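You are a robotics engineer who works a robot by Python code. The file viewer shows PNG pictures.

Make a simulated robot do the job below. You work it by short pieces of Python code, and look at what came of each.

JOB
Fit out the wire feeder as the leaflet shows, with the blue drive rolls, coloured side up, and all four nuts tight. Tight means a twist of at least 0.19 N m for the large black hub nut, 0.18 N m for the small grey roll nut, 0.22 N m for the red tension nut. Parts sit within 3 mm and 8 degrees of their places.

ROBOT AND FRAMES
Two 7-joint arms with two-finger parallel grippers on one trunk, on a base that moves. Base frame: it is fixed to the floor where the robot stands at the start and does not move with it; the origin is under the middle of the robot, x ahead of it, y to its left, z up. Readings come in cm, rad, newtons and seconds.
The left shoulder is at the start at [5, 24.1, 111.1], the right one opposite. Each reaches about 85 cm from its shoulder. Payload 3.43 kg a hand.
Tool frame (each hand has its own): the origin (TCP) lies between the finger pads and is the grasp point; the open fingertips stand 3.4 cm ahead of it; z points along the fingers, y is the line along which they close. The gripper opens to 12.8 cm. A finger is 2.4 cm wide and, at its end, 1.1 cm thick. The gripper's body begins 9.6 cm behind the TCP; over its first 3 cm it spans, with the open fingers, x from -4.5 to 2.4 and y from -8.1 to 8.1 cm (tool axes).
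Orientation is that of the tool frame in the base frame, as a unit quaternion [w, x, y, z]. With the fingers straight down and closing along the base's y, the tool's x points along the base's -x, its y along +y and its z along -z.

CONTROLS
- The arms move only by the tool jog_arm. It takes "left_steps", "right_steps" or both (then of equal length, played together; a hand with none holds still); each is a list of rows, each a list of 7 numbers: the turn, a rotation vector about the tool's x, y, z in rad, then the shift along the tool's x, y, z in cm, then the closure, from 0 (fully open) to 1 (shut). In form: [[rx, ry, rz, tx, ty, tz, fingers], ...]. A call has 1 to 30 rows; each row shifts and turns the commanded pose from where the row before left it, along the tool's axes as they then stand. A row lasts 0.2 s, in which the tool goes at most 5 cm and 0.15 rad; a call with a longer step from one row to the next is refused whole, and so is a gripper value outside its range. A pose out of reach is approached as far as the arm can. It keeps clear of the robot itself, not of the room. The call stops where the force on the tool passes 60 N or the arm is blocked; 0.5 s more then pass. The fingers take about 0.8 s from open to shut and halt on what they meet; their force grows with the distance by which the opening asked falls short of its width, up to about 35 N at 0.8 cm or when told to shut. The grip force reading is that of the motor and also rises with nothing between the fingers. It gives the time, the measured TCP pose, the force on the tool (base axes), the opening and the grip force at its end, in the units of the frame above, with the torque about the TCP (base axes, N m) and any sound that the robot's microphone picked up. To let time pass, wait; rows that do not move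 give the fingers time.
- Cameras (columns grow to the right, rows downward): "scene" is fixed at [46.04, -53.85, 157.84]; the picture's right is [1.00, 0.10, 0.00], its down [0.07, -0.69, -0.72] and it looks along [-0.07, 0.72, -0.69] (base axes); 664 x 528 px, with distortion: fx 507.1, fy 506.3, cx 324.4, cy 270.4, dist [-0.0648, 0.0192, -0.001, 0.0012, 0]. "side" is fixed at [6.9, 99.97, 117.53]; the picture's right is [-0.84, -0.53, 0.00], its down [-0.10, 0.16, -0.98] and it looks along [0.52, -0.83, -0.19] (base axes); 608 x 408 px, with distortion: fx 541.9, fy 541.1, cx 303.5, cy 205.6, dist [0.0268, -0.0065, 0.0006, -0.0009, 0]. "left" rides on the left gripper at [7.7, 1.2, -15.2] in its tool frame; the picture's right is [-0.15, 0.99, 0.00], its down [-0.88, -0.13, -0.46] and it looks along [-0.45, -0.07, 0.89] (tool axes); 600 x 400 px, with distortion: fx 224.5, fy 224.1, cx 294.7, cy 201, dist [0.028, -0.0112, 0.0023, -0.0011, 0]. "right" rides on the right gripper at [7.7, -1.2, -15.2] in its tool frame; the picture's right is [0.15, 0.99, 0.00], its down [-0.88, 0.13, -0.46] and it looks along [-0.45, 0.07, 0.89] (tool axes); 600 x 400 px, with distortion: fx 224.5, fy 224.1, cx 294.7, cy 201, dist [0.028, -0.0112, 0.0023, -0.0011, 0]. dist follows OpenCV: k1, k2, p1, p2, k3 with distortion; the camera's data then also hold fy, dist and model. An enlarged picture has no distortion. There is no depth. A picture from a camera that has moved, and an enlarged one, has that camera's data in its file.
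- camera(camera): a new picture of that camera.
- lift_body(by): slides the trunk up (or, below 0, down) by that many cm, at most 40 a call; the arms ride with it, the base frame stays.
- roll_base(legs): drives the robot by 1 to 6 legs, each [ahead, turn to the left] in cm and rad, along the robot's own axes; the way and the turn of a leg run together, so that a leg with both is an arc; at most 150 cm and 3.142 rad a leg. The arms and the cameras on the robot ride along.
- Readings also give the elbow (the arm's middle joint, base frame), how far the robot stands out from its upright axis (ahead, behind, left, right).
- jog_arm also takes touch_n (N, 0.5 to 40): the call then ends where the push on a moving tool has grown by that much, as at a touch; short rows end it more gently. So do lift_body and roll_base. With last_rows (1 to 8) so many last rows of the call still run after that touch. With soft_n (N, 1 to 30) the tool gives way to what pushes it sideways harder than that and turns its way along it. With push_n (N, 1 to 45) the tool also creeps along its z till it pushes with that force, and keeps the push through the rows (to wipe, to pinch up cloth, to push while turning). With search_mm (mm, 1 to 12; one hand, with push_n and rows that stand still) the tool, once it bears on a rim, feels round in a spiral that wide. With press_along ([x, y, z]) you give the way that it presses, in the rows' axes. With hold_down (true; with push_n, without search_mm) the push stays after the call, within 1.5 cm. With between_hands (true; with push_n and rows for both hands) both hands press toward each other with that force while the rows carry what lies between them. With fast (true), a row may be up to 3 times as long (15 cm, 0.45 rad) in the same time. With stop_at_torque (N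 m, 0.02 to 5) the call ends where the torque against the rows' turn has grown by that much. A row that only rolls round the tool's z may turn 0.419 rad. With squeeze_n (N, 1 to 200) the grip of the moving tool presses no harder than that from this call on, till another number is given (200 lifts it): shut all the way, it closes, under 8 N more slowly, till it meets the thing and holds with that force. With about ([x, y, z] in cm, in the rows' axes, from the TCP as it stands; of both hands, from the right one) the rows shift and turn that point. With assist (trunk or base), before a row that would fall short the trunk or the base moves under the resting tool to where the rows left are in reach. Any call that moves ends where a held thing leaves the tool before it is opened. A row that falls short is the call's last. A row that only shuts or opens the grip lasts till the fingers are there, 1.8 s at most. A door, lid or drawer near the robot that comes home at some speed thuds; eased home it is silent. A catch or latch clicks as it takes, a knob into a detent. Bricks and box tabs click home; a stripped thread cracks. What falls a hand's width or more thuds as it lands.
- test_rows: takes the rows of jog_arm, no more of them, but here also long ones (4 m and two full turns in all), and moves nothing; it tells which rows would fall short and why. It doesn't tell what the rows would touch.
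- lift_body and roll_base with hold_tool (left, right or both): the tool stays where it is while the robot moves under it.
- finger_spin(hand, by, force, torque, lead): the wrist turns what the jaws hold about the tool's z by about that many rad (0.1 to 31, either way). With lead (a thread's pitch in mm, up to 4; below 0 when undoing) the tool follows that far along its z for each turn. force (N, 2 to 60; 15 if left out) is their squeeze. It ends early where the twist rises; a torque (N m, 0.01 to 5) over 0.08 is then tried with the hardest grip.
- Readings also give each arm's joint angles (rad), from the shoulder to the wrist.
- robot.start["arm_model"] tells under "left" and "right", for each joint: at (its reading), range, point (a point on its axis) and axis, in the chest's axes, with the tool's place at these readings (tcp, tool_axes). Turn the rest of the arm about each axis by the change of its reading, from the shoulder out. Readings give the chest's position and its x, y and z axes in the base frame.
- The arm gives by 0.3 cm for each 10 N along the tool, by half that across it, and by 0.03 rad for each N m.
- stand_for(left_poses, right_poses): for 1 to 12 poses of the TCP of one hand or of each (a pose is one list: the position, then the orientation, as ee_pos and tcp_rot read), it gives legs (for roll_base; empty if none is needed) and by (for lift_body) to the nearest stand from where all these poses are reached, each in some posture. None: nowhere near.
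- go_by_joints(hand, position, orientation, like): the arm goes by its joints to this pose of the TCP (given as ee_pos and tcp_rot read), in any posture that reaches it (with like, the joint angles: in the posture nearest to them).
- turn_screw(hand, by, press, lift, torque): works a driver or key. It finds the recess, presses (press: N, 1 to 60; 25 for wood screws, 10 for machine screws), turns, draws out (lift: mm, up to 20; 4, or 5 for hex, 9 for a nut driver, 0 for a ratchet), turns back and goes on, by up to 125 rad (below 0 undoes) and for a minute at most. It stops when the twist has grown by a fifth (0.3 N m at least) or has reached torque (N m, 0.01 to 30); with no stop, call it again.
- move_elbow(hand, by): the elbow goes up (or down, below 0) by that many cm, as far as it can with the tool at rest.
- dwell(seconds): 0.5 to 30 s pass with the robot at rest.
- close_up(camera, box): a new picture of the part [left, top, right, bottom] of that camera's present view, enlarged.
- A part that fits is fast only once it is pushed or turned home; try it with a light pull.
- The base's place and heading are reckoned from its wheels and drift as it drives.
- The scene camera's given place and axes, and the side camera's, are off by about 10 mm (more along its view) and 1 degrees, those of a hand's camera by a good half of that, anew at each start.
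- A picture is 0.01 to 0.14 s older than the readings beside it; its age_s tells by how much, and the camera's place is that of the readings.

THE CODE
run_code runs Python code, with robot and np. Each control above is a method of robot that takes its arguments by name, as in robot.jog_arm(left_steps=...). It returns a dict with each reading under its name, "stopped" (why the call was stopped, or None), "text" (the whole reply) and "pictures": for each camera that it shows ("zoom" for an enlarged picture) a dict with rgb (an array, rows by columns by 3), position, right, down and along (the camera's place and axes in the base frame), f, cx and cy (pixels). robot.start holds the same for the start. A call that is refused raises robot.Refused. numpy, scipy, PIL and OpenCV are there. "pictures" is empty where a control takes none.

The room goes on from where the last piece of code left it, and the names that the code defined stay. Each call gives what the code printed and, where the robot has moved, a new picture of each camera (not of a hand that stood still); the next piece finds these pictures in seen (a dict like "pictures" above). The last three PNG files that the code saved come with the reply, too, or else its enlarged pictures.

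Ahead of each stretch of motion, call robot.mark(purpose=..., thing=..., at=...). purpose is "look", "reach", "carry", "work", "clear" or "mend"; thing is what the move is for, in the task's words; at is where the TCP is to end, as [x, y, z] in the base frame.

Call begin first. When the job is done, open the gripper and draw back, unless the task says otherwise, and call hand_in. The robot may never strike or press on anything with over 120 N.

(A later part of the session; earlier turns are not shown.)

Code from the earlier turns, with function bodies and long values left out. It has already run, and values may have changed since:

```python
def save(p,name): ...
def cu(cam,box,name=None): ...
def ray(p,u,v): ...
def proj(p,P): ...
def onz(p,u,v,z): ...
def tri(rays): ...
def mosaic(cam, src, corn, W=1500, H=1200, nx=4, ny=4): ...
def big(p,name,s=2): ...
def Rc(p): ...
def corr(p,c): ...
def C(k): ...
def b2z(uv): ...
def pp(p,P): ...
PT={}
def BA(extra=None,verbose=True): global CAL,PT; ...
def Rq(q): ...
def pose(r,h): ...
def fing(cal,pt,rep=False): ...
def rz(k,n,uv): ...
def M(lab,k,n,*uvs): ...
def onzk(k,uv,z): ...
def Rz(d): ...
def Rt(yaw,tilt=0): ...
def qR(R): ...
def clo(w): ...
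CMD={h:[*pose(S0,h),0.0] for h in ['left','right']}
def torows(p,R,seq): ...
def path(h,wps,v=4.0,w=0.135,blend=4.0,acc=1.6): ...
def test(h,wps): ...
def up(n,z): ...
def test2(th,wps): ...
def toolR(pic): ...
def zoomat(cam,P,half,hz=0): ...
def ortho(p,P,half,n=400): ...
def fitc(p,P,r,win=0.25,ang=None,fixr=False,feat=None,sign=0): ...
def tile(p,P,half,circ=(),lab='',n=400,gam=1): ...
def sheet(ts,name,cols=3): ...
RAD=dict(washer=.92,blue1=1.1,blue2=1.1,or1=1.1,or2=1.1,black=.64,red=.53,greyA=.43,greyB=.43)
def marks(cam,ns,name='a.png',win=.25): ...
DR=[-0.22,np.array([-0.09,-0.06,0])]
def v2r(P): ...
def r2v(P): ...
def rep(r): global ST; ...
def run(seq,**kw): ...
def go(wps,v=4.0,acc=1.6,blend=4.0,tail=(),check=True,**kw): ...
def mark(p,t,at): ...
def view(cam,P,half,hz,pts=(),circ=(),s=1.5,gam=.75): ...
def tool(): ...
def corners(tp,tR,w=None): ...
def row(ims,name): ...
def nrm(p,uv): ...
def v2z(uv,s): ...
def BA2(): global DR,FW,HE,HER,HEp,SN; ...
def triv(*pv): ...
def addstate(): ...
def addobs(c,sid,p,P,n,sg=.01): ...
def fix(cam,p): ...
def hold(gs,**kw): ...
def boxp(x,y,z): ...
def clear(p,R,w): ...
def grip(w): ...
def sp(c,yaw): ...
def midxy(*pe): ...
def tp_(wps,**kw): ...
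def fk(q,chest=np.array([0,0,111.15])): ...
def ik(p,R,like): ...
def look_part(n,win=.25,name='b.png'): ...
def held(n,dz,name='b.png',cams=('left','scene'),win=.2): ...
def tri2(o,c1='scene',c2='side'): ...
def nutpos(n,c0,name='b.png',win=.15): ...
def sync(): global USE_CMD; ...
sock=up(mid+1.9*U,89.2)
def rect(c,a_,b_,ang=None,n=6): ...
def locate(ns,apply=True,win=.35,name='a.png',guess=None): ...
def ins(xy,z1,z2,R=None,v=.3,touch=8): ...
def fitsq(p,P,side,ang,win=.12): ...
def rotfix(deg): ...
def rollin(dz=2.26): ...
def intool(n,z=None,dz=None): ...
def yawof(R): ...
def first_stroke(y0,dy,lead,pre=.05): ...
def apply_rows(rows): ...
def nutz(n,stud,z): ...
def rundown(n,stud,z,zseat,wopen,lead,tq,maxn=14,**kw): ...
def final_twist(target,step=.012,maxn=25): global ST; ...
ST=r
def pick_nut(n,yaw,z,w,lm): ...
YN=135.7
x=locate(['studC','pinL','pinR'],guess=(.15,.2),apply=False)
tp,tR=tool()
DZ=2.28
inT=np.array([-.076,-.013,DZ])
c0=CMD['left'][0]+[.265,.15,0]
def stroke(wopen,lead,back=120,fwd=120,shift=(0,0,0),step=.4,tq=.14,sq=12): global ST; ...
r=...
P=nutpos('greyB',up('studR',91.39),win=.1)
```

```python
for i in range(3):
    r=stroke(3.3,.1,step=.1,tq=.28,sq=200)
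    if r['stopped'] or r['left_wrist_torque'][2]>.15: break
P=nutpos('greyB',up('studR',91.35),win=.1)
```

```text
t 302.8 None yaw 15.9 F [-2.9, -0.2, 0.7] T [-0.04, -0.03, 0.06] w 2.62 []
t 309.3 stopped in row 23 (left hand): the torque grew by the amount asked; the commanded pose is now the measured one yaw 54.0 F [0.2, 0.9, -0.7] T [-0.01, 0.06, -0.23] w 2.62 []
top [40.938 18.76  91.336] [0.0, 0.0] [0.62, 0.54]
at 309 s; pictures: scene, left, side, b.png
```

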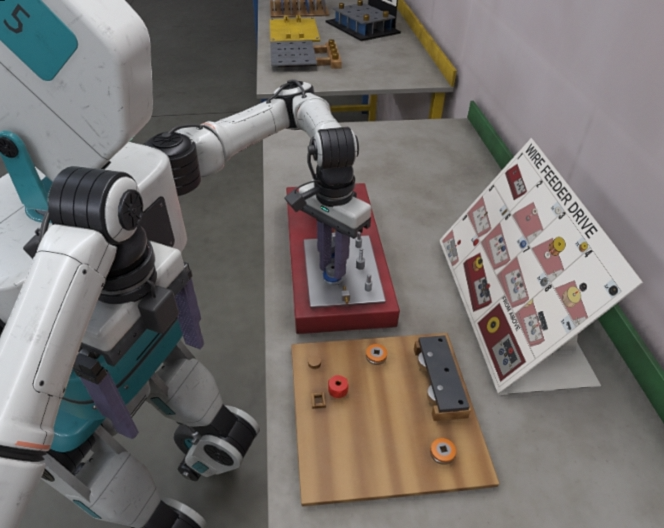

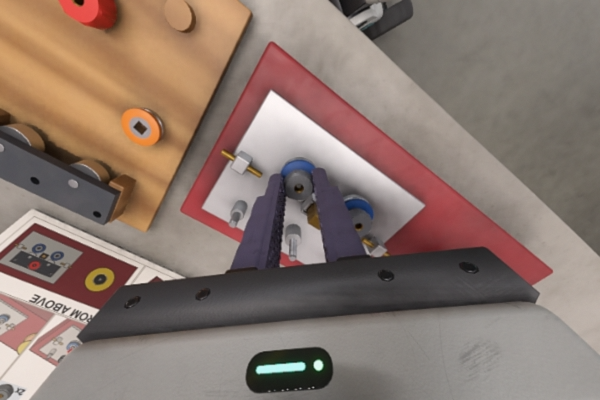

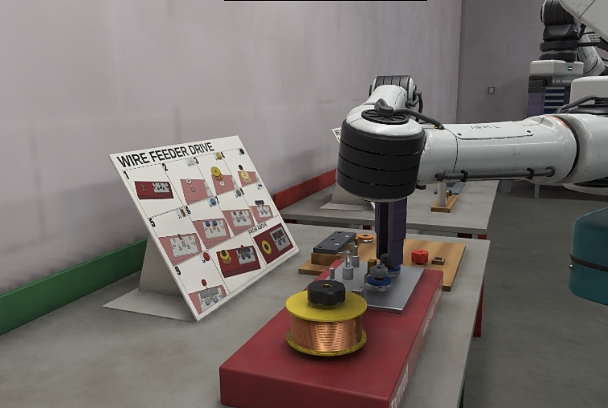

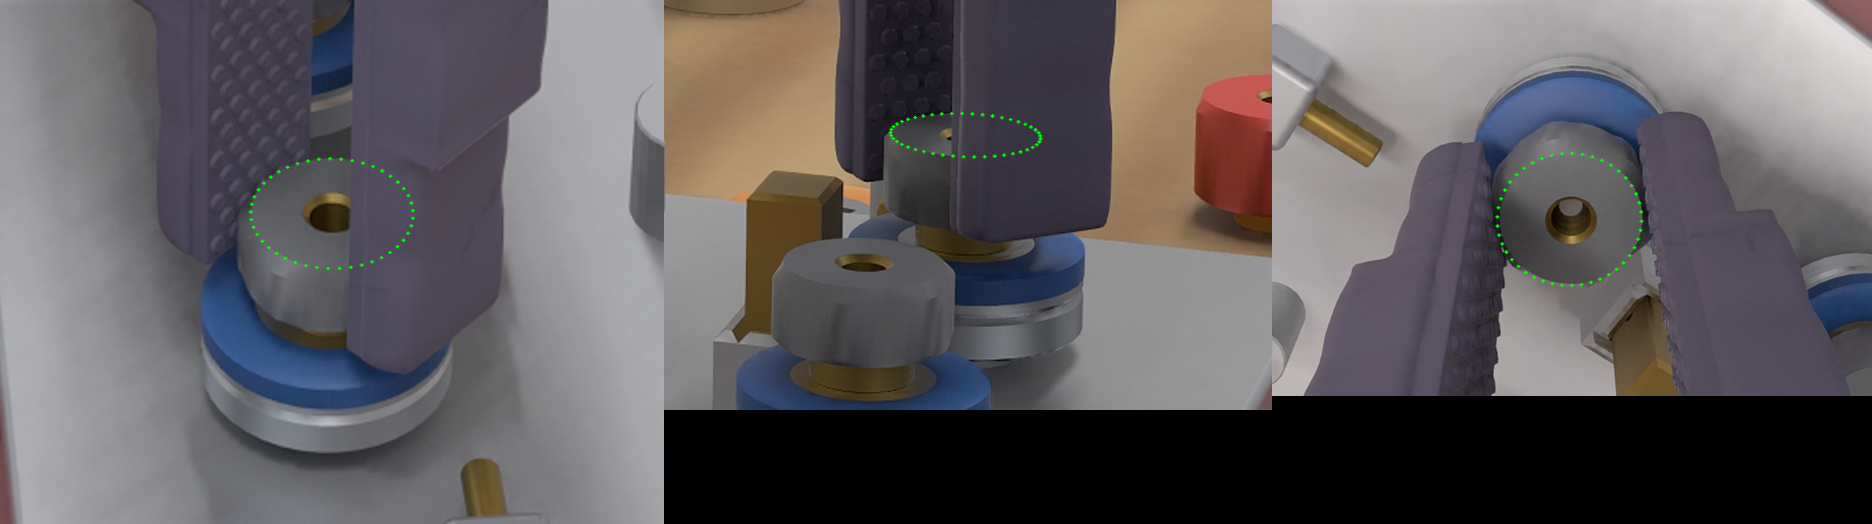

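```python
mark('clear','second grey roll nut',up(CMD['left'][0],98))
hold([clo(3.7)])
d=PT['hL']-PT['hR'];BA_=np.degrees(np.arctan2(-d[0],d[1]));print('bar angle',BA_,np.linalg.norm(d))
BU,BV=Rz(BA_)[:,0],Rz(BA_)[:,1];BM=(PT['hL']+PT['hR'])/2
def buv(Q): return np.array([(Q-BM)@BU+4.68,(Q-BM)@BV,Q[2]])
for uv in[(533,61),(830,41),(1108,850),(774,879)]: print(buv(onzk('s_b2',uv,86.617)))
for n in['hC','rivL','rivR']: print(n,buv(PT[n]))
print('bottom corner',T_:=tri([ray(C('s_b2'),*b2z((526,98))),ray(C('d_plate'),*b2z((312,242)))]),buv(T_[0]))
M('idler','d_plate','rivL',(397,205),(397,255));M('idler','d_plate','rivR',(478,135),(478,185))
p=zoomat('scene',PT['hC'],8.5);sheet([tile(p,PT['hC'],8.5,[(PT[n],.44) for n in['hL','hC','hR']],'',n=900,gam=.7)],'a.png',1)
for n in['hL','hC','hR']: print(n,fitc(zoomat('scene',PT[n],1.5),PT[n],.44,.1),PT[n])
```

```text
t 310.1 stop: None | pos [41.06 18.61 93.63] err [0.064 0.098 0.073] roterr(deg) [-0.052  0.102  0.667] 
  F [-0.1, 0.4, -0.1] T [-0.02, 0.02, -0.03] w 3.68 gf 0.0 q [1.539, 1.29, -1.297, 2.255, -1.421, 1.765, -0.904] chest [0.05, -0.02, 110.98]
  > left joints allow a turn about the tool's z of: [2.094, -3.84]
bar angle 10.694916499473448 12.976806334216292
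[ 0.988  7.477 86.617]
[ 5.873  7.436 86.617]
[ 5.84  -7.501 86.617]
[ 0.973 -7.514 86.617]
hC [ 4.079 -0.002 86.617]
rivL [ 2.04   3.527 86.707]
rivR [ 2.046 -3.476 86.708]
bottom corner (array([57.508,  6.674, 85.684]), [0.01, 0.01]) [ 0.984  7.47  85.684]
idler [ 1.831 85.397] [ 1.84  84.143]
idler [ 1.837 85.302] [ 1.851 83.983]
hL (array([61.325,  6.387, 86.617]), np.float64(0.4477477066013725), 1.0) [61.322  6.396 86.617]
hC (array([61.947, -0.095, 86.617]), np.float64(0.4496967998944748), 1.0) [61.936 -0.093 86.617]
hR (array([63.736, -6.353, 86.616]), np.float64(0.44962896913789757), 1.0) [63.73  -6.355 86.616]
at 310 s; pictures: scene, left, side, a.png
```

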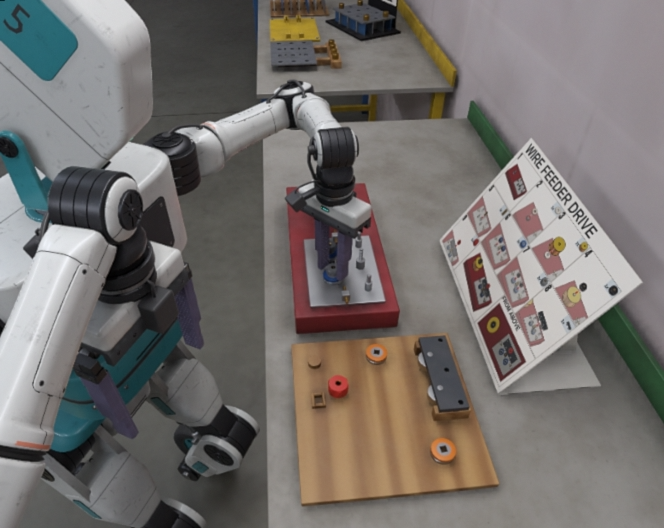

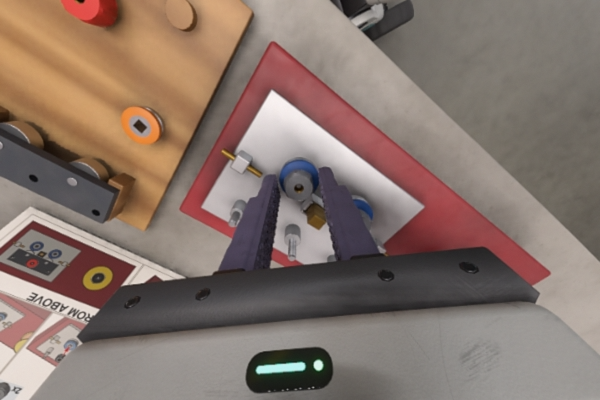

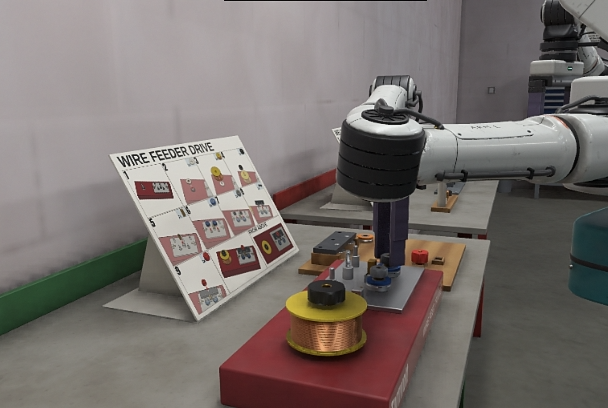

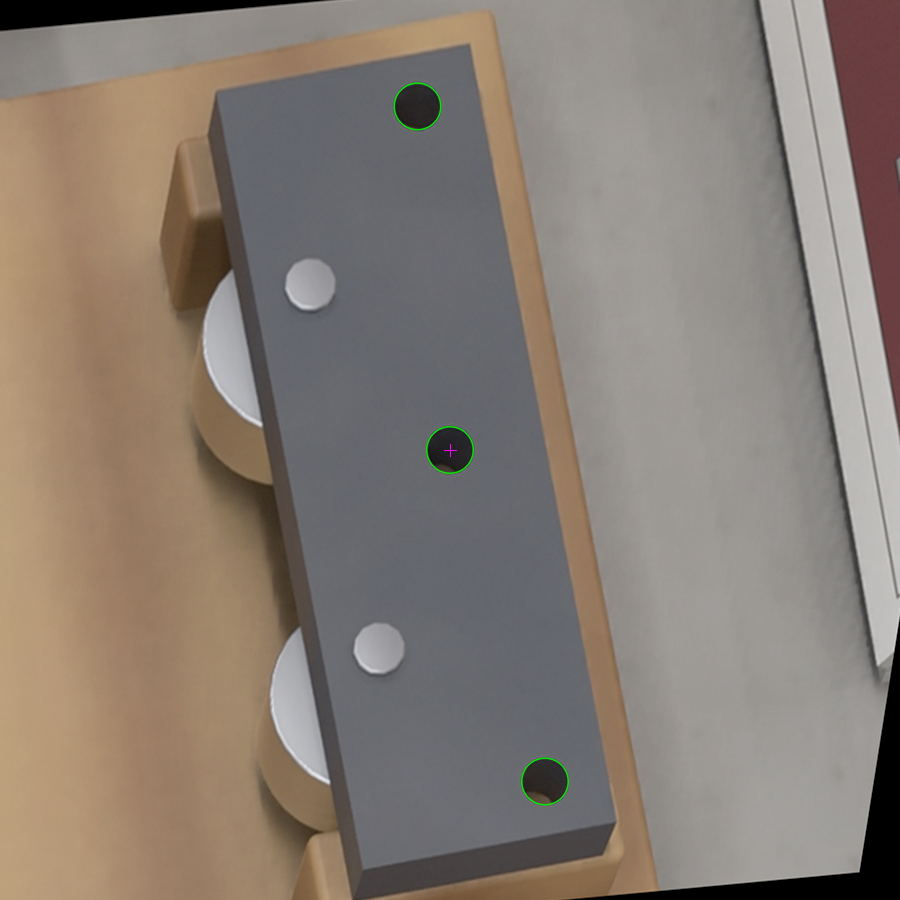

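```python
for n in['hL','hC','hR']: PT[n]=fitc(zoomat('scene',PT[n],1.5),PT[n],.44,.1)[0];RAD[n]=.449
d=PT['hL']-PT['hR'];BA_=np.degrees(np.arctan2(-d[0],d[1]));BU,BV=Rz(BA_)[:,0],Rz(BA_)[:,1];BM=(PT['hL']+PT['hR'])/2
CMD['left'][1]=Rt(yawof(toolR(robot.camera(camera='left')['pictures']['left']))-.1);CMD['left'][0]=v2r(up('studR',93.63));c0=CMD['left'][0].copy()
GP=BM+(3.42-4.68)*BU+2.2*BV;GPr=v2r(GP);YP=90+BA_+DR[0]
mark('reach','pressure roll bar',up(GPr,89.1))
r=go([(up(c0,99),None,clo(3.7)),(up(GPr,98.5)+[-2,3,0],Rt(YP-2),clo(6.6)),(up(GPr,91.8),Rt(YP),clo(6.6))],blend=2.5,acc=1.2)
x=locate(['or2','red','or1'],win=.45,name='c.png')
x=locate(['or2','red','hC','hR','hL'],win=.15)
bt=up(sock,91.35);p=zoomat('scene',bt,2);p2=zoomat('side',bt,2)
sheet([tile(q,bt,1.5,[(q,.02) for q in rect(bt,1,1.2,n=2)],'',n=500,gam=.7) for q in(p,p2)],'b.png',2)
```

```text
t 313.2 stop: None | pos [60.91  1.65 92.01] err [0.026 0.055 0.21 ] roterr(deg) [0.073 0.088 0.135] 
  F [0.1, -0.2, 0.6] T [-0.02, -0.02, 0.01] w 6.49 gf 0.0 q [1.602, 0.497, -1.473, 1.175, -1.588, 1.688, -0.4] chest [0.05, -0.02, 110.97]
  > left joints allow a turn about the tool's z of: [2.443, -3.316]
skip or2 1.3601766624909437 0.3333333333333333
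tool offset [-0.038  0.03   0.13 ] rot [0.004 0.007 0.006] rms mm 0.0
rot vs cmd [0.01  0.092 0.194]
skip or2 1.2083865888739052 0.3333333333333333
tool offset [ 0.001 -0.039 -0.004] rot [ 0.042  0.003 -0.096] rms mm 0.05
rot vs cmd [0.048 0.088 0.093]
at 313 s; pictures: scene, left, side, c.png, a.png, b.png
```

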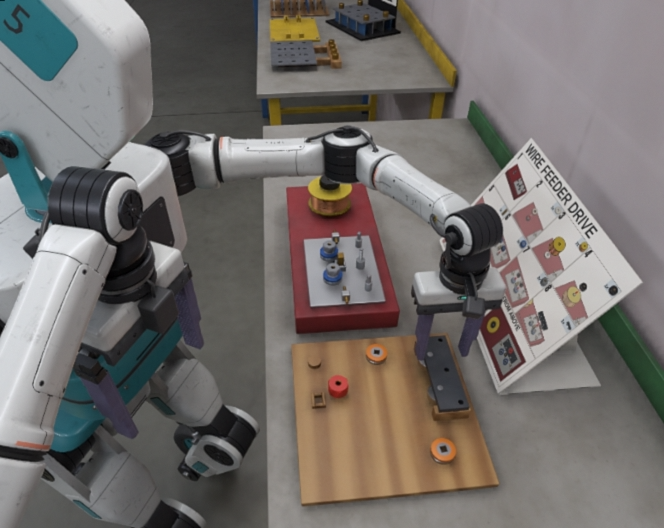

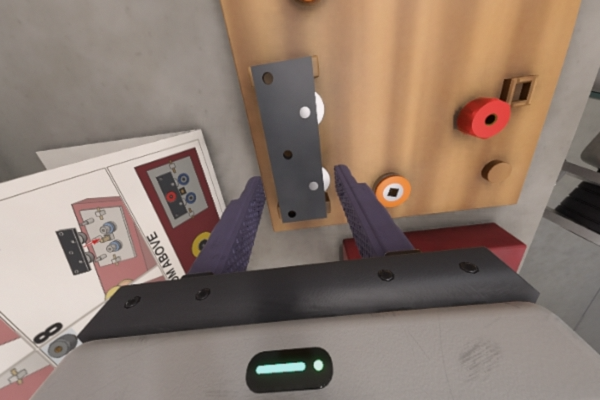

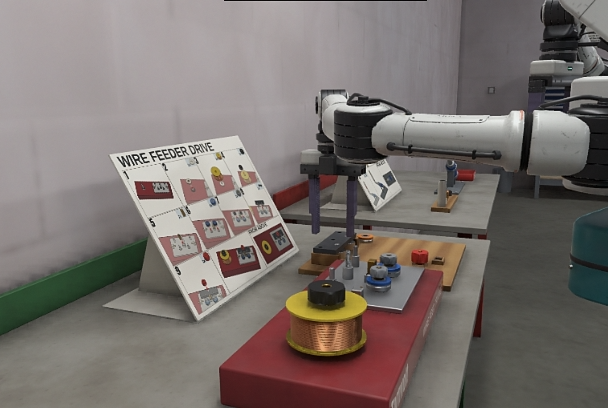

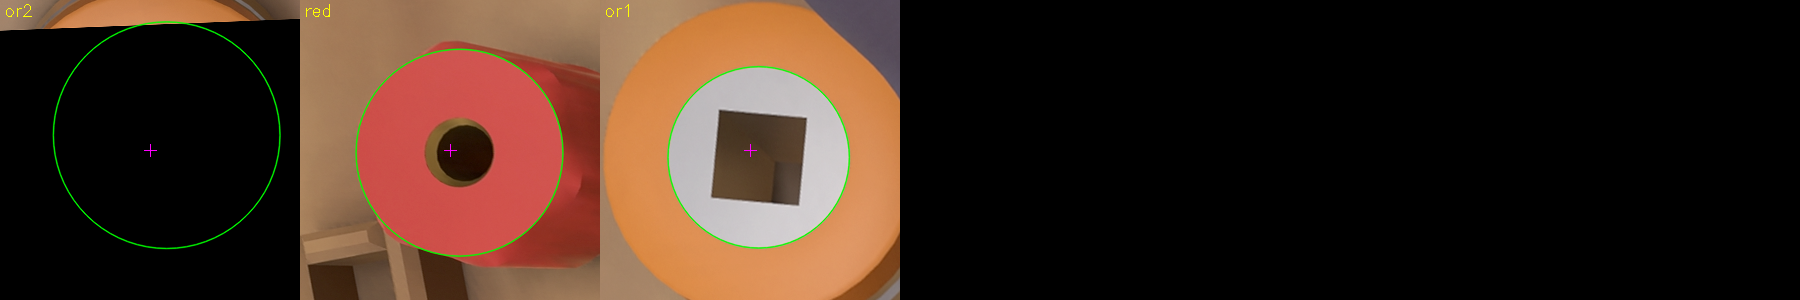

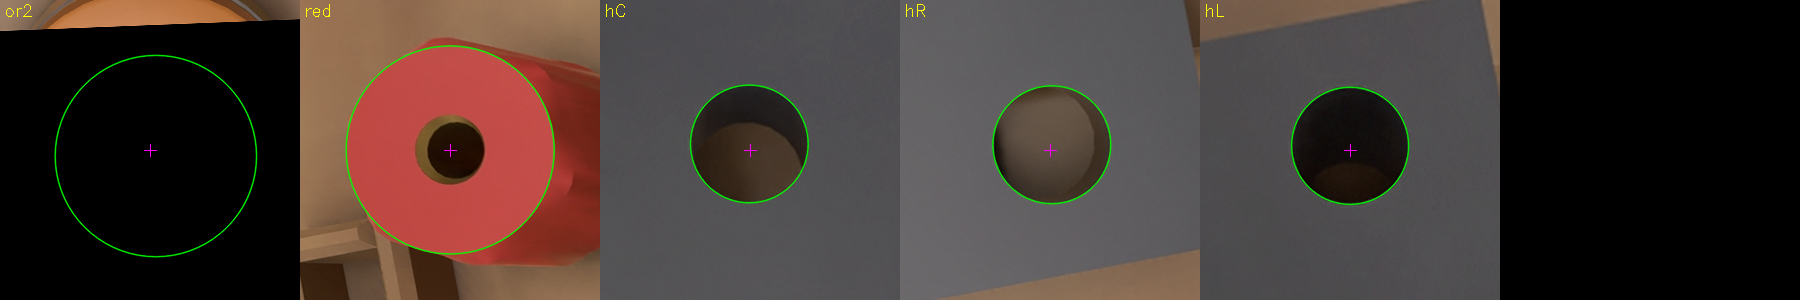

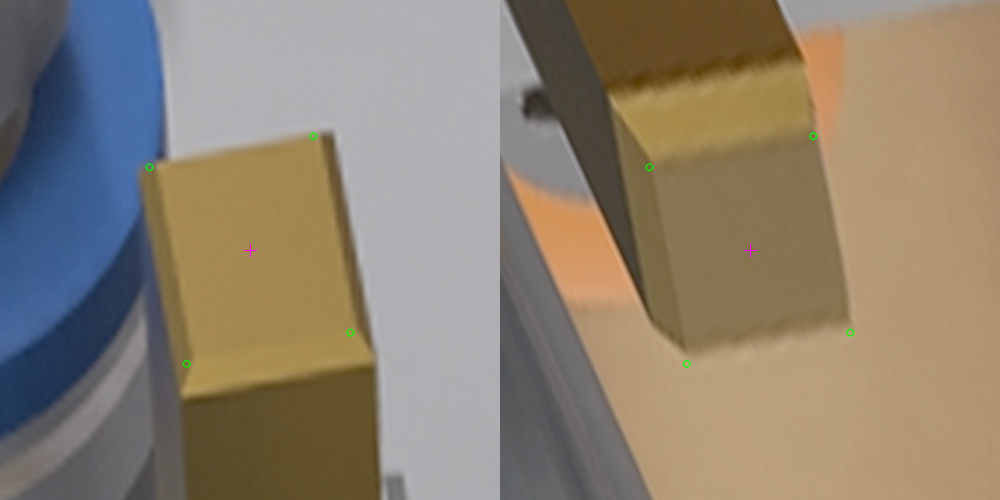

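```python
r=go([(up(GPr,90.8),Rt(YP-.1),clo(6.3)),(up(GPr,89.05),Rt(YP-.1),clo(6.0))],v=1.5,acc=.7,blend=.5,tail=[1,1],squeeze_n=200)
x=locate(['red','or1'],win=.25,name='c.png')
def holes(z,guess,cam='left',win=.2):
    o={}
    for n in['hL','hC','hR']:
        g=np.array(guess[n],float)
        if z is not None: g[2]=z
        p=zoomat(cam,g,1.6);c,r_,q=fitc(p,g,.449,win);o[n]=(c,p,r_,q)
    return o
tp,tR=tool();o=holes(86.617,PT);HT={n:tR.T@(o[n][0]-tp) for n in o}
for n in o: print(n,HT[n],o[n][2:],o[n][0]-PT[n])
```

```text
t 315.4 stop: None | pos [61.16  1.77 89.01] err [ 0.276  0.175 -0.04 ] roterr(deg) [0.073 0.088 0.235] 
  F [1.1, -0.7, -0.2] T [0.04, 0.11, -0.01] w 4.84 gf 34.5 q [1.555, 0.503, -1.489, 1.182, -1.611, 1.637, -0.401] chest [0.05, -0.02, 110.97]
  > left joints allow a turn about the tool's z of: [2.443, -3.316]
tool offset [ 0.044  0.057 -0.009] rot [-0.039  0.022 -0.063] rms mm 0.02
rot vs cmd [0.083 0.138 0.233]
hL [-4.256 -1.273  2.433] (np.float64(0.4498573751436624), 1.0) [0.042 0.04  0.   ]
hC [ 2.226 -0.647  2.418] (np.float64(0.45214640764686986), 1.0) [0.031 0.038 0.   ]
hR [ 8.722 -1.226  2.401] (np.float64(0.45179409398029663), 1.0) [0.041 0.028 0.001]
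at 315 s; pictures: scene, left, side, c.png
```

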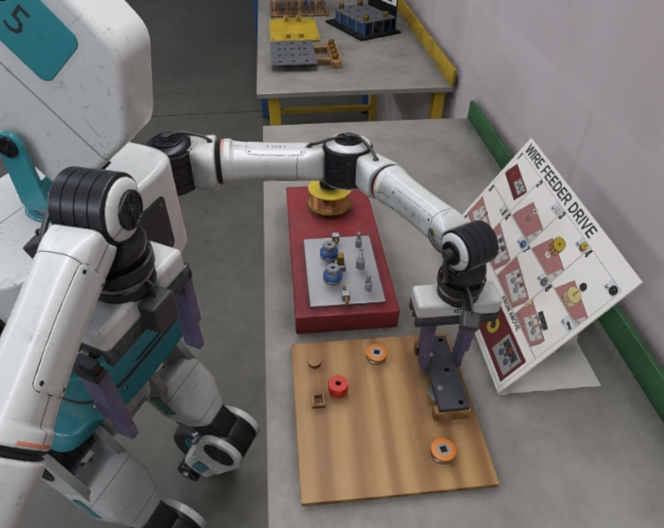

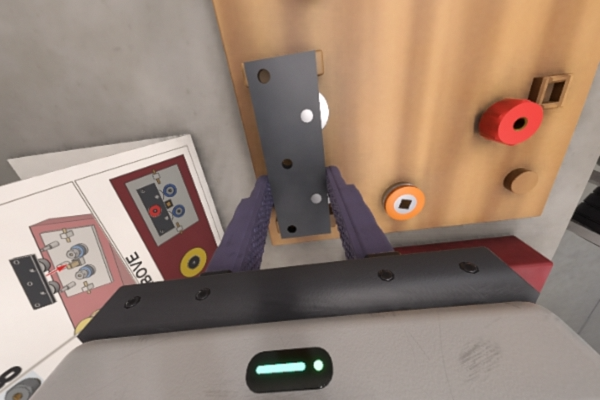

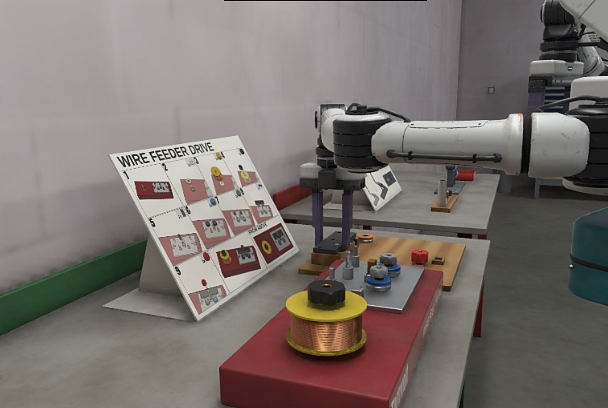

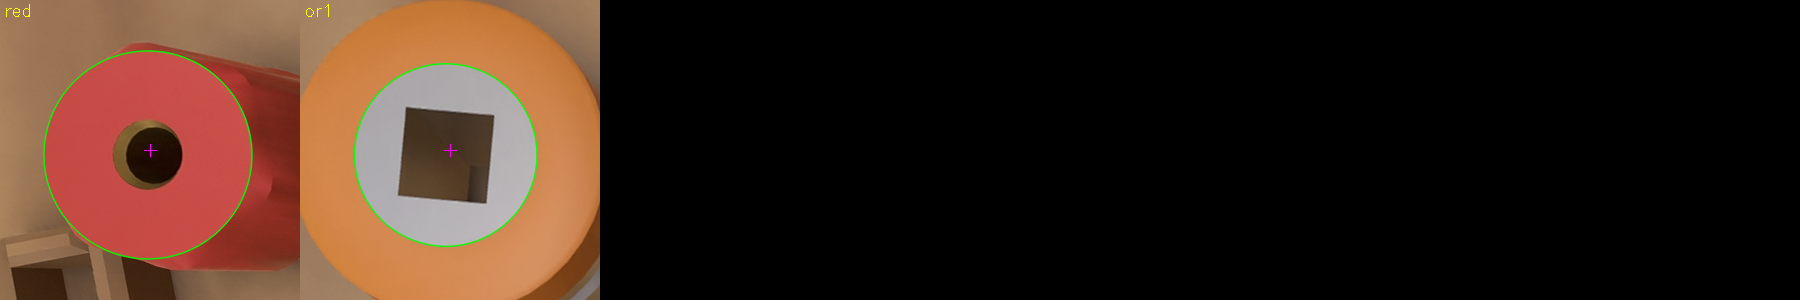

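```python
c0=CMD['left'][0].copy();dl=PT['studC']-o['hC'][0];T=c0+Rz(DR[0])@dl*[1,1,0]-[.12,0,0]
mark('carry','pressure roll bar',up(T,93.05))
r=go([(up(c0,98.5),None,1),(up(T,100),None,1),(up(T,96.65),None,1)],blend=4,v=3.5,acc=.9)
def barpose(name='a.png'):
    tp,tR=tool();g={n:tp+tR@HT[n] for n in HT};ol=holes(None,g);ts=[];out={}
    for n in ol: print(n,'in tool shift',tR.T@(ol[n][0]-tp)-HT[n],round(ol[n][2],3),ol[n][3])
    os_=holes(None,g,'scene',.3)
    for n,t in zip(['hL','hC','hR'],['pinL','studC','pinR']):
        best=None;p=zoomat('side',g[n],1.6,.5);o_,d_=ray(os_[n][1],*pp(os_[n][1],os_[n][0])[0][0])
        for dz in np.arange(-.6,.41,.05):
            Q=o_+d_*(g[n][2]+dz-o_[2])/d_[2];c,r_,q=fitc(p,Q,.449,.15,fixr=True);s=q-np.linalg.norm(c-Q)
            if best is None or s>best[0]: best=(s,c,q)
        Q,e=tri([(o_,d_),ray(p,*pp(p,best[1])[0][0])]);out[n]=Q;print(n,Q,'to post',Q-PT[t],e,os_[n][3],best[2])
        ts+=[tile(os_[n][1],Q,1,[(Q,.449)],n,n=300,gam=.6),tile(p,Q,1,[(Q,.449)],n,n=300,gam=.6)]
    sheet(ts,name,6);return out
bp=barpose()
row([view(c,bp['hC']-[0,0,2],7.5,2,s=1.4)[1] for c in['scene','side']],'b.png')
```

```text
t 319.2 stop: None | pos [45.19 25.15 96.57] err [ 0.072  0.052 -0.08 ] roterr(deg) [0.147 0.176 0.235] 
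  F [-0.4, -0.1, -3.8] T [0.07, -0.03, -0.01] w 4.84 gf 35.0 q [1.676, 1.407, -1.368, 2.072, -1.405, 1.834, -0.391] chest [0.08, -0.01, 110.95]
  > left joints allow a turn about the tool's z of: [2.618, -3.316]
hL in tool shift [ 0.001 -0.    -0.   ] 0.451 0.9888888888888889
hC in tool shift [-0.001  0.001  0.   ] 0.451 0.9111111111111111
hR in tool shift [-0.027  0.071  0.   ] 0.396 0.8222222222222222
hL [45.442 29.619 94.195] to post [-0.092 -0.184  2.685] [0.01, 0.01] 1.0 1.0
hC [46.047 23.144 94.171] to post [-0.118 -0.162  1.635] [0.01, 0.01] 1.0 0.8888888888888888
hR [47.83  16.886 94.143] to post [-0.126 -0.152  2.633] [0.01, 0.01] 1.0 0.9777777777777777
at 319 s; pictures: scene, left, side, a.png, b.png
```

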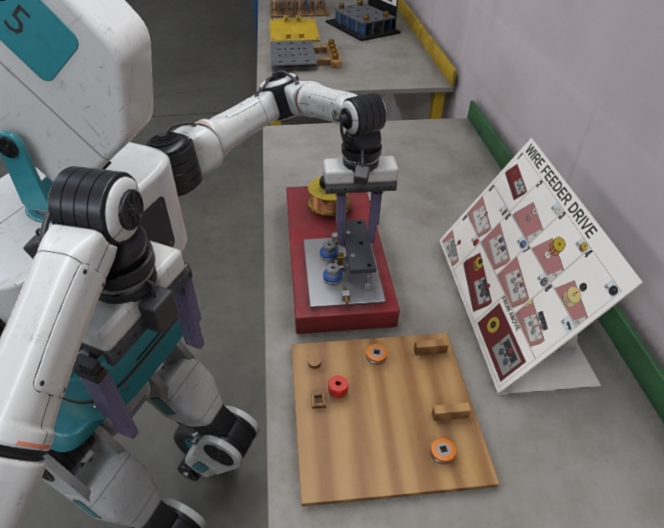

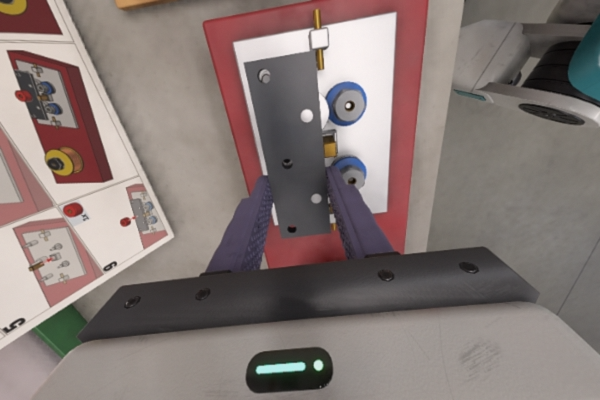

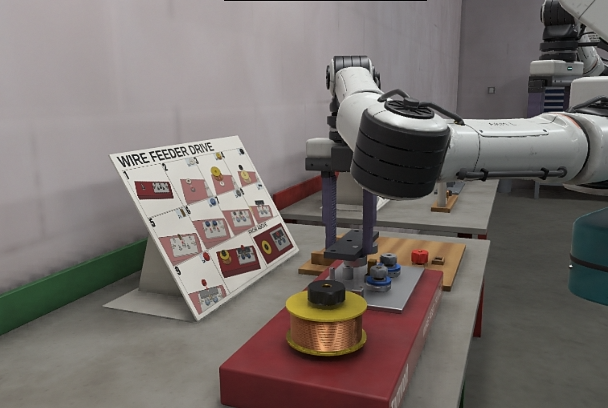

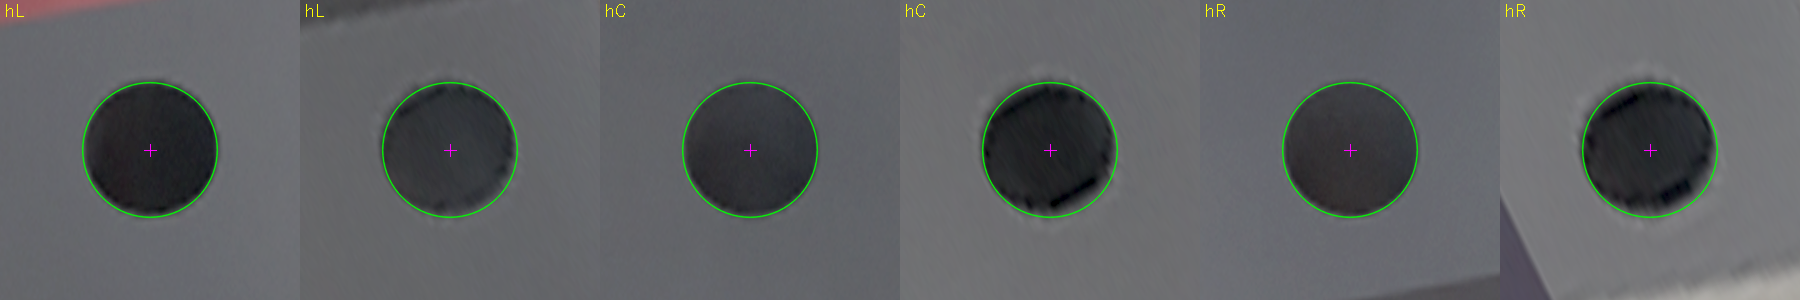

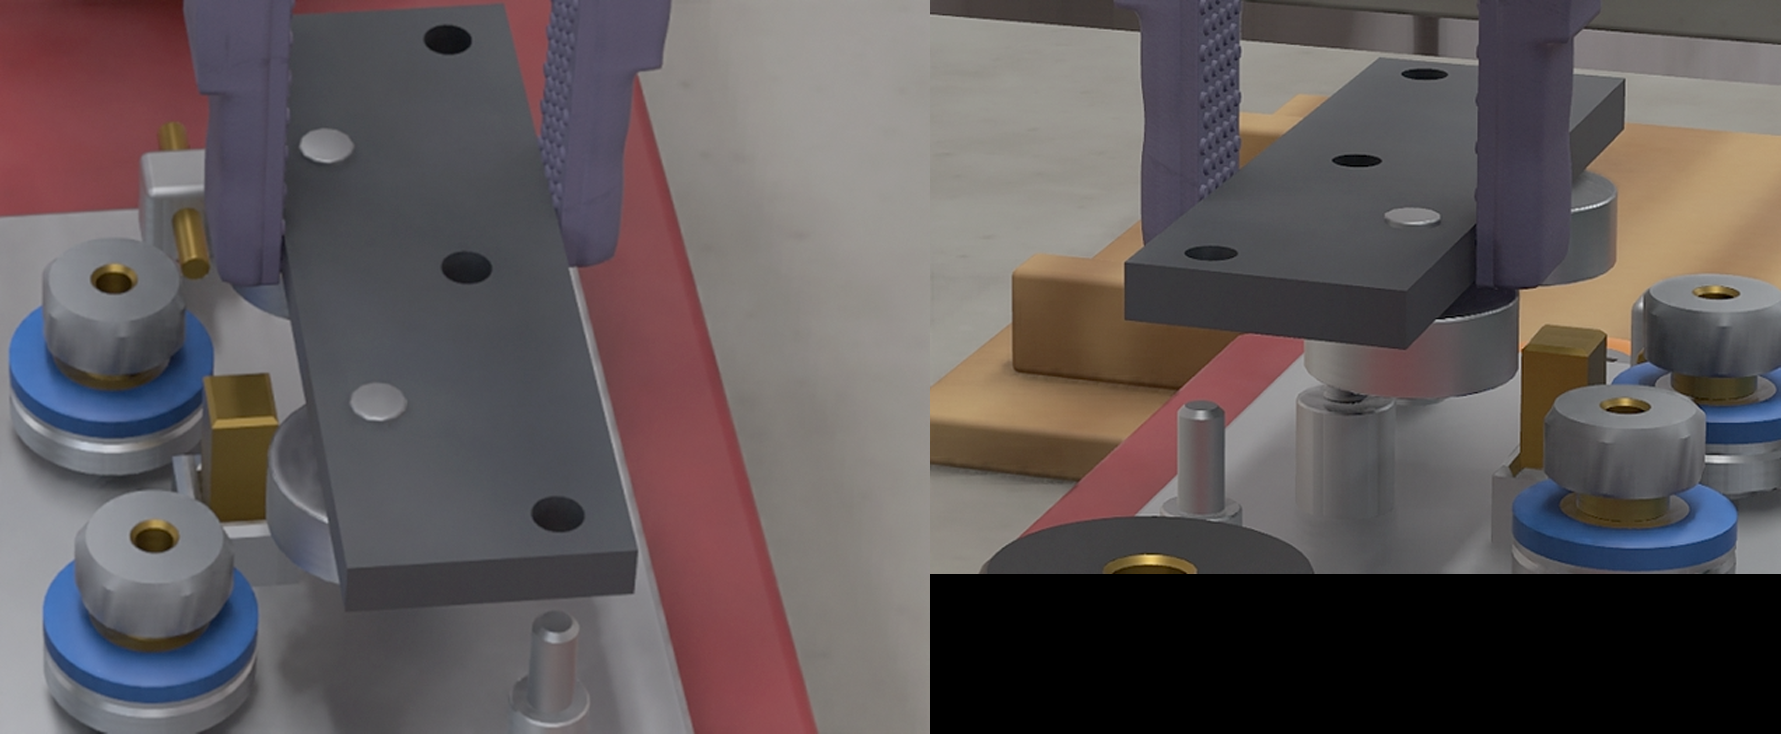

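```python
c0=CMD['left'][0]+[.09,.14,0];CMD['left'][0][2]=c0[2]=96.6
r=ins(c0,96.35,92.85,R=Rz(.15)@CMD['left'][1],v=.25,touch=10)
bp=barpose()
row([view(c,bp['hC']-[0,0,1],7.5,2,s=1.4)[1] for c in['scene','side']],'b.png')
```

```text
t 322.4 stop: None | pos [45.25 25.35 93.02] err [0.042 0.112 0.17 ] roterr(deg) [ 0.088 -0.073  0.247] 
  F [3.2, 1.1, 3.8] T [-0.13, -0.09, -0.01] w 4.84 gf 35.0 q [1.599, 1.44, -1.403, 2.101, -1.47, 1.735, -0.407] chest [0.04, -0.03, 110.97]
  > left joints allow a turn about the tool's z of: [2.443, -3.316]
hL in tool shift [ 0.001 -0.014  0.   ] 0.461 0.7
hC in tool shift [ 0.038 -0.061  0.   ] 0.406 0.7222222222222222
hR in tool shift [ 0.004 -0.011  0.   ] 0.453 0.7555555555555555
hL [45.482 29.797 90.748] to post [-0.053 -0.006 -0.762] [0.01, 0.01] 0.7 0.6444444444444445
hC [46.106 23.324 90.746] to post [-0.059  0.019 -1.789] [0.01, 0.01] 0.5888888888888889 0.5
hR [47.918 17.043 90.733] to post [-0.038  0.005 -0.778] [0.04, 0.04] 0.4444444444444444 0.6555555555555556
at 322 s; pictures: scene, left, side, a.png, b.png
```

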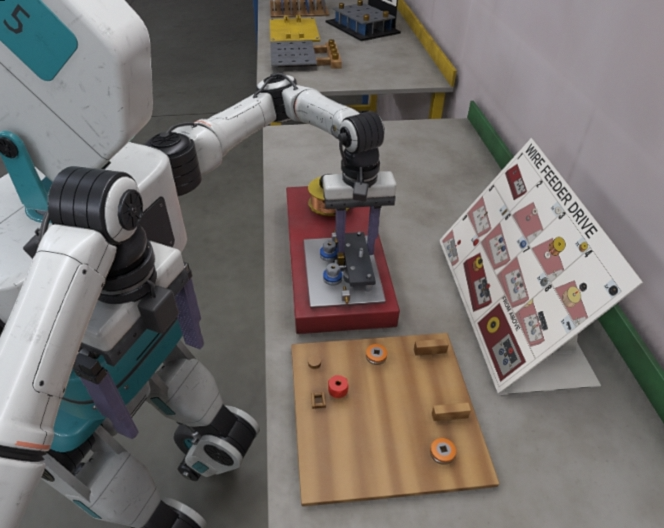

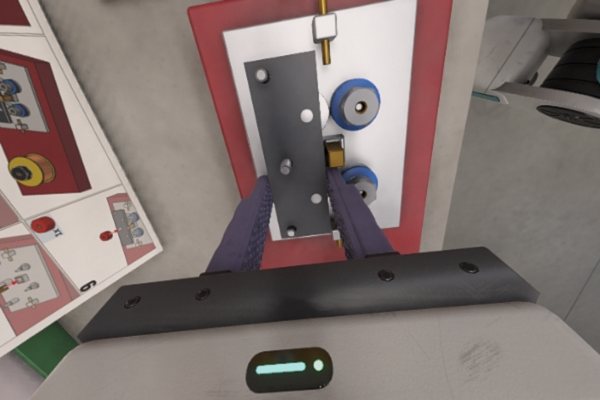

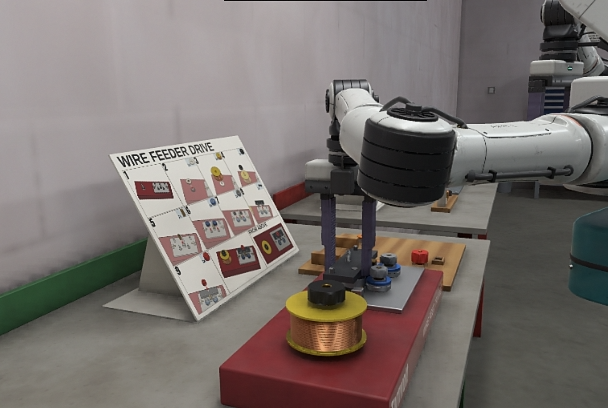

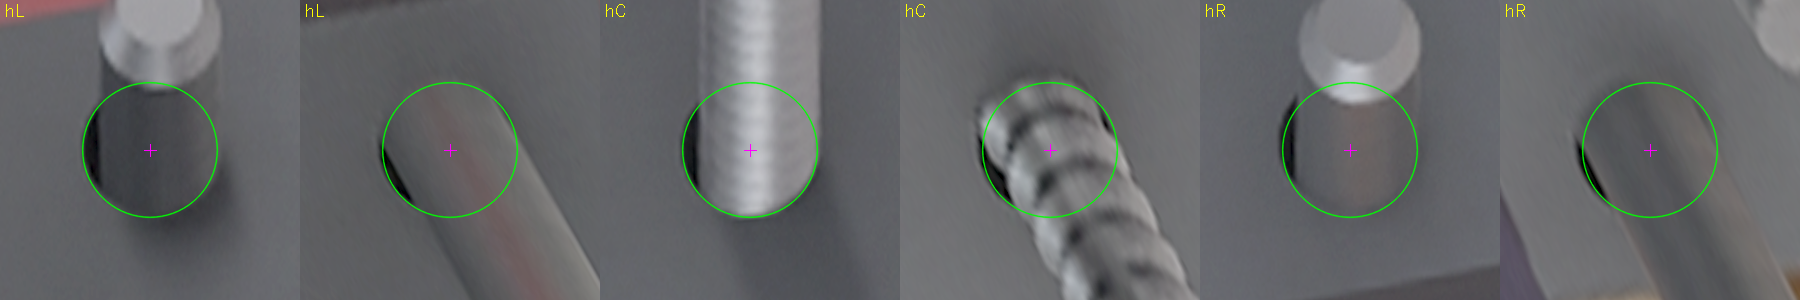

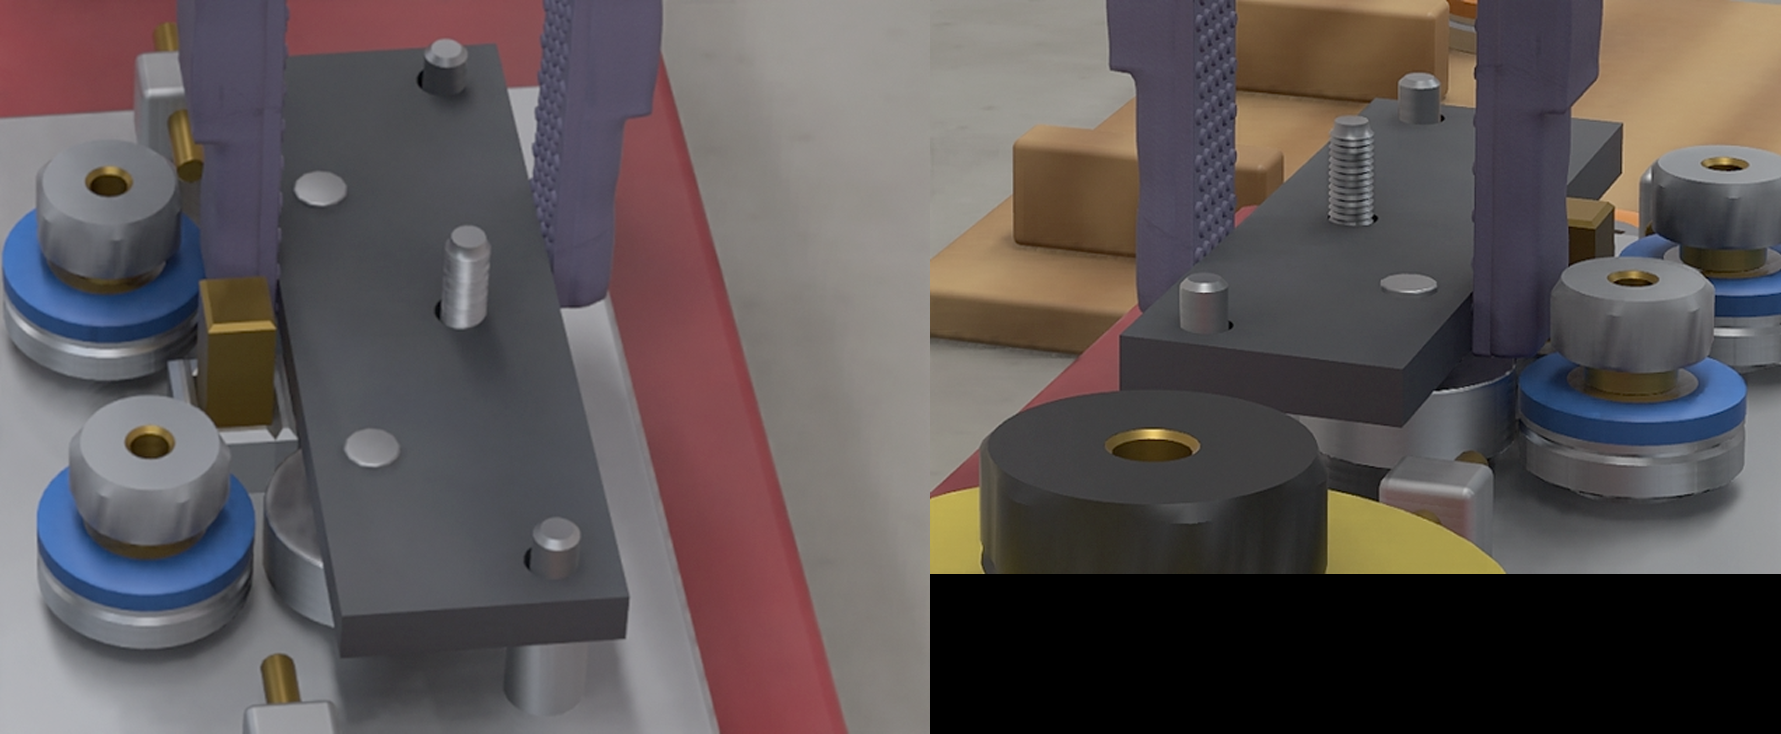

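```python
c0=CMD['left'][0]+[.08,.02,.1];R=CMD['left'][1]
mark('clear','pressure roll bar',up(c0,99))
run([(c0,R,clo(5.3)),(c0,R,clo(5.3))])
assert ST['left_gripper_width']>5.05
rotfix([0,0,.24])
RN=v2r(PT['red'])
mark('reach','red tension nut',up(RN,87.6))
r=go([(up(c0,99.5),None,clo(5.3)),(up(RN,98)+[0,3,0],Rt(44),clo(5.1)),(up(RN,90.8),Rt(39.7),clo(5.0))],blend=2.5,acc=1.0)
x=locate(['red','or1','or2'],win=.4)
```

```text
t 323.3 stop: None | pos [45.13 25.26 92.97] err [-0.158  0.002  0.02 ] roterr(deg) [ 0.088 -0.073  0.247] 
  F [-0.2, -0.4, 2.1] T [0.03, 0.07, 0.0] w 5.26 gf 0.0 q [1.597, 1.44, -1.405, 2.103, -1.47, 1.735, -0.407] chest [0.05, -0.03, 110.95]
  > left joints allow a turn about the tool's z of: [2.443, -3.316]
t 326.8 stop: None | pos [43.62 -4.18 90.82] err [-0.07 -0.1   0.02] roterr(deg) [-0.147  0.069  0.178] 
  F [-0.2, 0.2, -0.4] T [-0.04, 0.01, -0.03] w 4.96 gf 0.1 q [1.574, 0.51, -1.468, 1.81, -1.539, 1.67, -0.838] chest [0.05, -0.03, 110.98]
  > left joints allow a turn about the tool's z of: [2.094, -3.84]
tool offset [-0.135 -0.114  0.124] rot [-0.026  0.063 -0.074] rms mm 0.03
rot vs cmd [-0.019  0.162  0.104]
at 327 s; pictures: scene, left, side, a.png
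```

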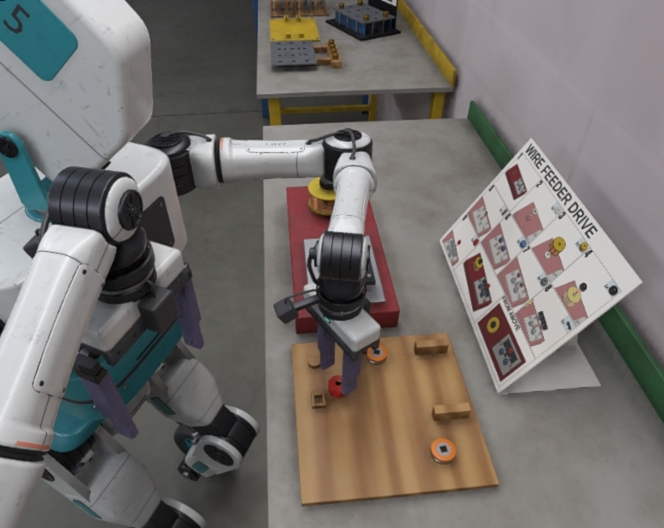

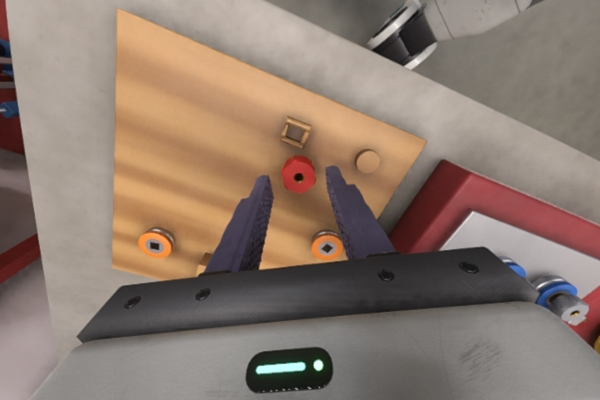

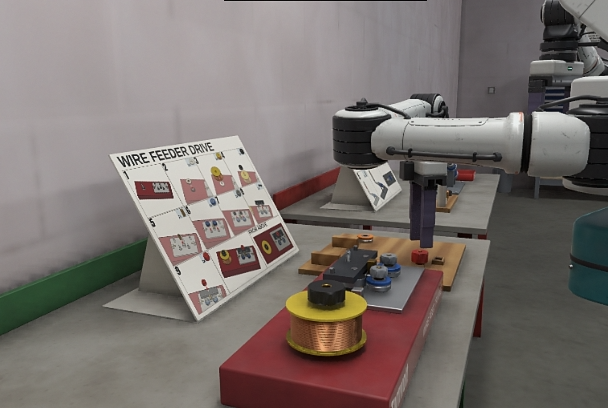

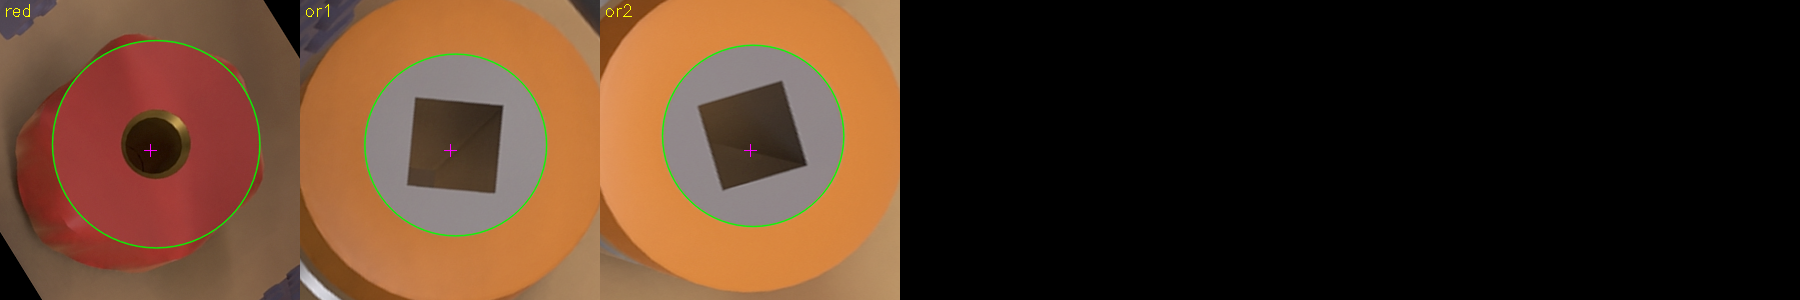

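```python
inT=pick_nut('red',39.7,87.6,4.6,['red','or2'])
assert abs(ST['left_gripper_width']-3.25)<.2
DZ=inT[2];YN=120
T=v2r(PT['studC'])-Rt(YN)@inT-[.05,0,0];c0=CMD['left'][0]
mark('carry','red tension nut',up(T,93.8+DZ))
r=go([(up(c0,98.5),None,1),(up(T,100.5),Rt(YN),1),(up(T,95.75+DZ),Rt(YN),1)],blend=5,acc=1.2)
inT=intool('red',dz=DZ)
P=nutpos('red',up('studC',95.65),win=.25);P=nutpos('red',P,win=.1);print(P-PT['studC'])
```

```text
t 328.3 stop: None | pos [43.84 -4.04 87.56] err [ 0.198  0.08  -0.04 ] roterr(deg) [-0.147  0.069  0.178] 
  F [-0.1, 0.1, 0.2] T [0.01, -0.03, -0.03] w 4.69 gf 0.1 q [1.518, 0.518, -1.504, 1.815, -1.604, 1.618, -0.843] chest [0.05, -0.02, 110.98]
  > left joints allow a turn about the tool's z of: [2.094, -3.84]
tool offset [ 0.029  0.053 -0.04 ] rot [ 0.017  0.039 -0.088] rms mm 0.01
rot vs cmd [-0.206  0.211  0.093]
in tool [-0.016 -0.021  1.806] 1.596 0.8666666666666667
t 330.0 stop: None | pos [43.84 -4.03 87.55] err [ 0.153  0.04  -0.01 ] roterr(deg) [-0.147  0.069  0.178] 
  F [0.7, 0.0, -0.8] T [-0.01, 0.0, 0.01] w 3.39 gf 20.4 q [1.517, 0.518, -1.504, 1.815, -1.604, 1.618, -0.843] chest [0.05, -0.02, 110.98]
  > left joints allow a turn about the tool's z of: [2.094, -3.84]
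in tool [-0.028 -0.009  1.806] 1.6 0.8888888888888888
t 334.1 stop: None | pos [46.23 23.16 97.48] err [-0.005  0.155 -0.076] roterr(deg) [-0.099  0.057  0.354] 
  F [-0.2, -0.1, 0.2] T [-0.03, 0.01, 0.01] w 3.39 gf 20.8 q [1.765, 1.328, -1.452, 2.025, -1.389, 1.824, -0.016] chest [0.05, -0.02, 111.05]
  > left joints allow a turn about the tool's z of: [2.967, -2.967]
in tool [-0.026 -0.006  1.806] 1.601 0.8222222222222222
top [46.193 23.241 95.72 ] [0.01, 0.01] [0.76, 0.74]
top [46.192 23.241 95.718] [0.02, 0.02] [0.77, 0.88]
[ 0.027 -0.065  3.183]
at 334 s; pictures: scene, left, side, c.png, b.png
```

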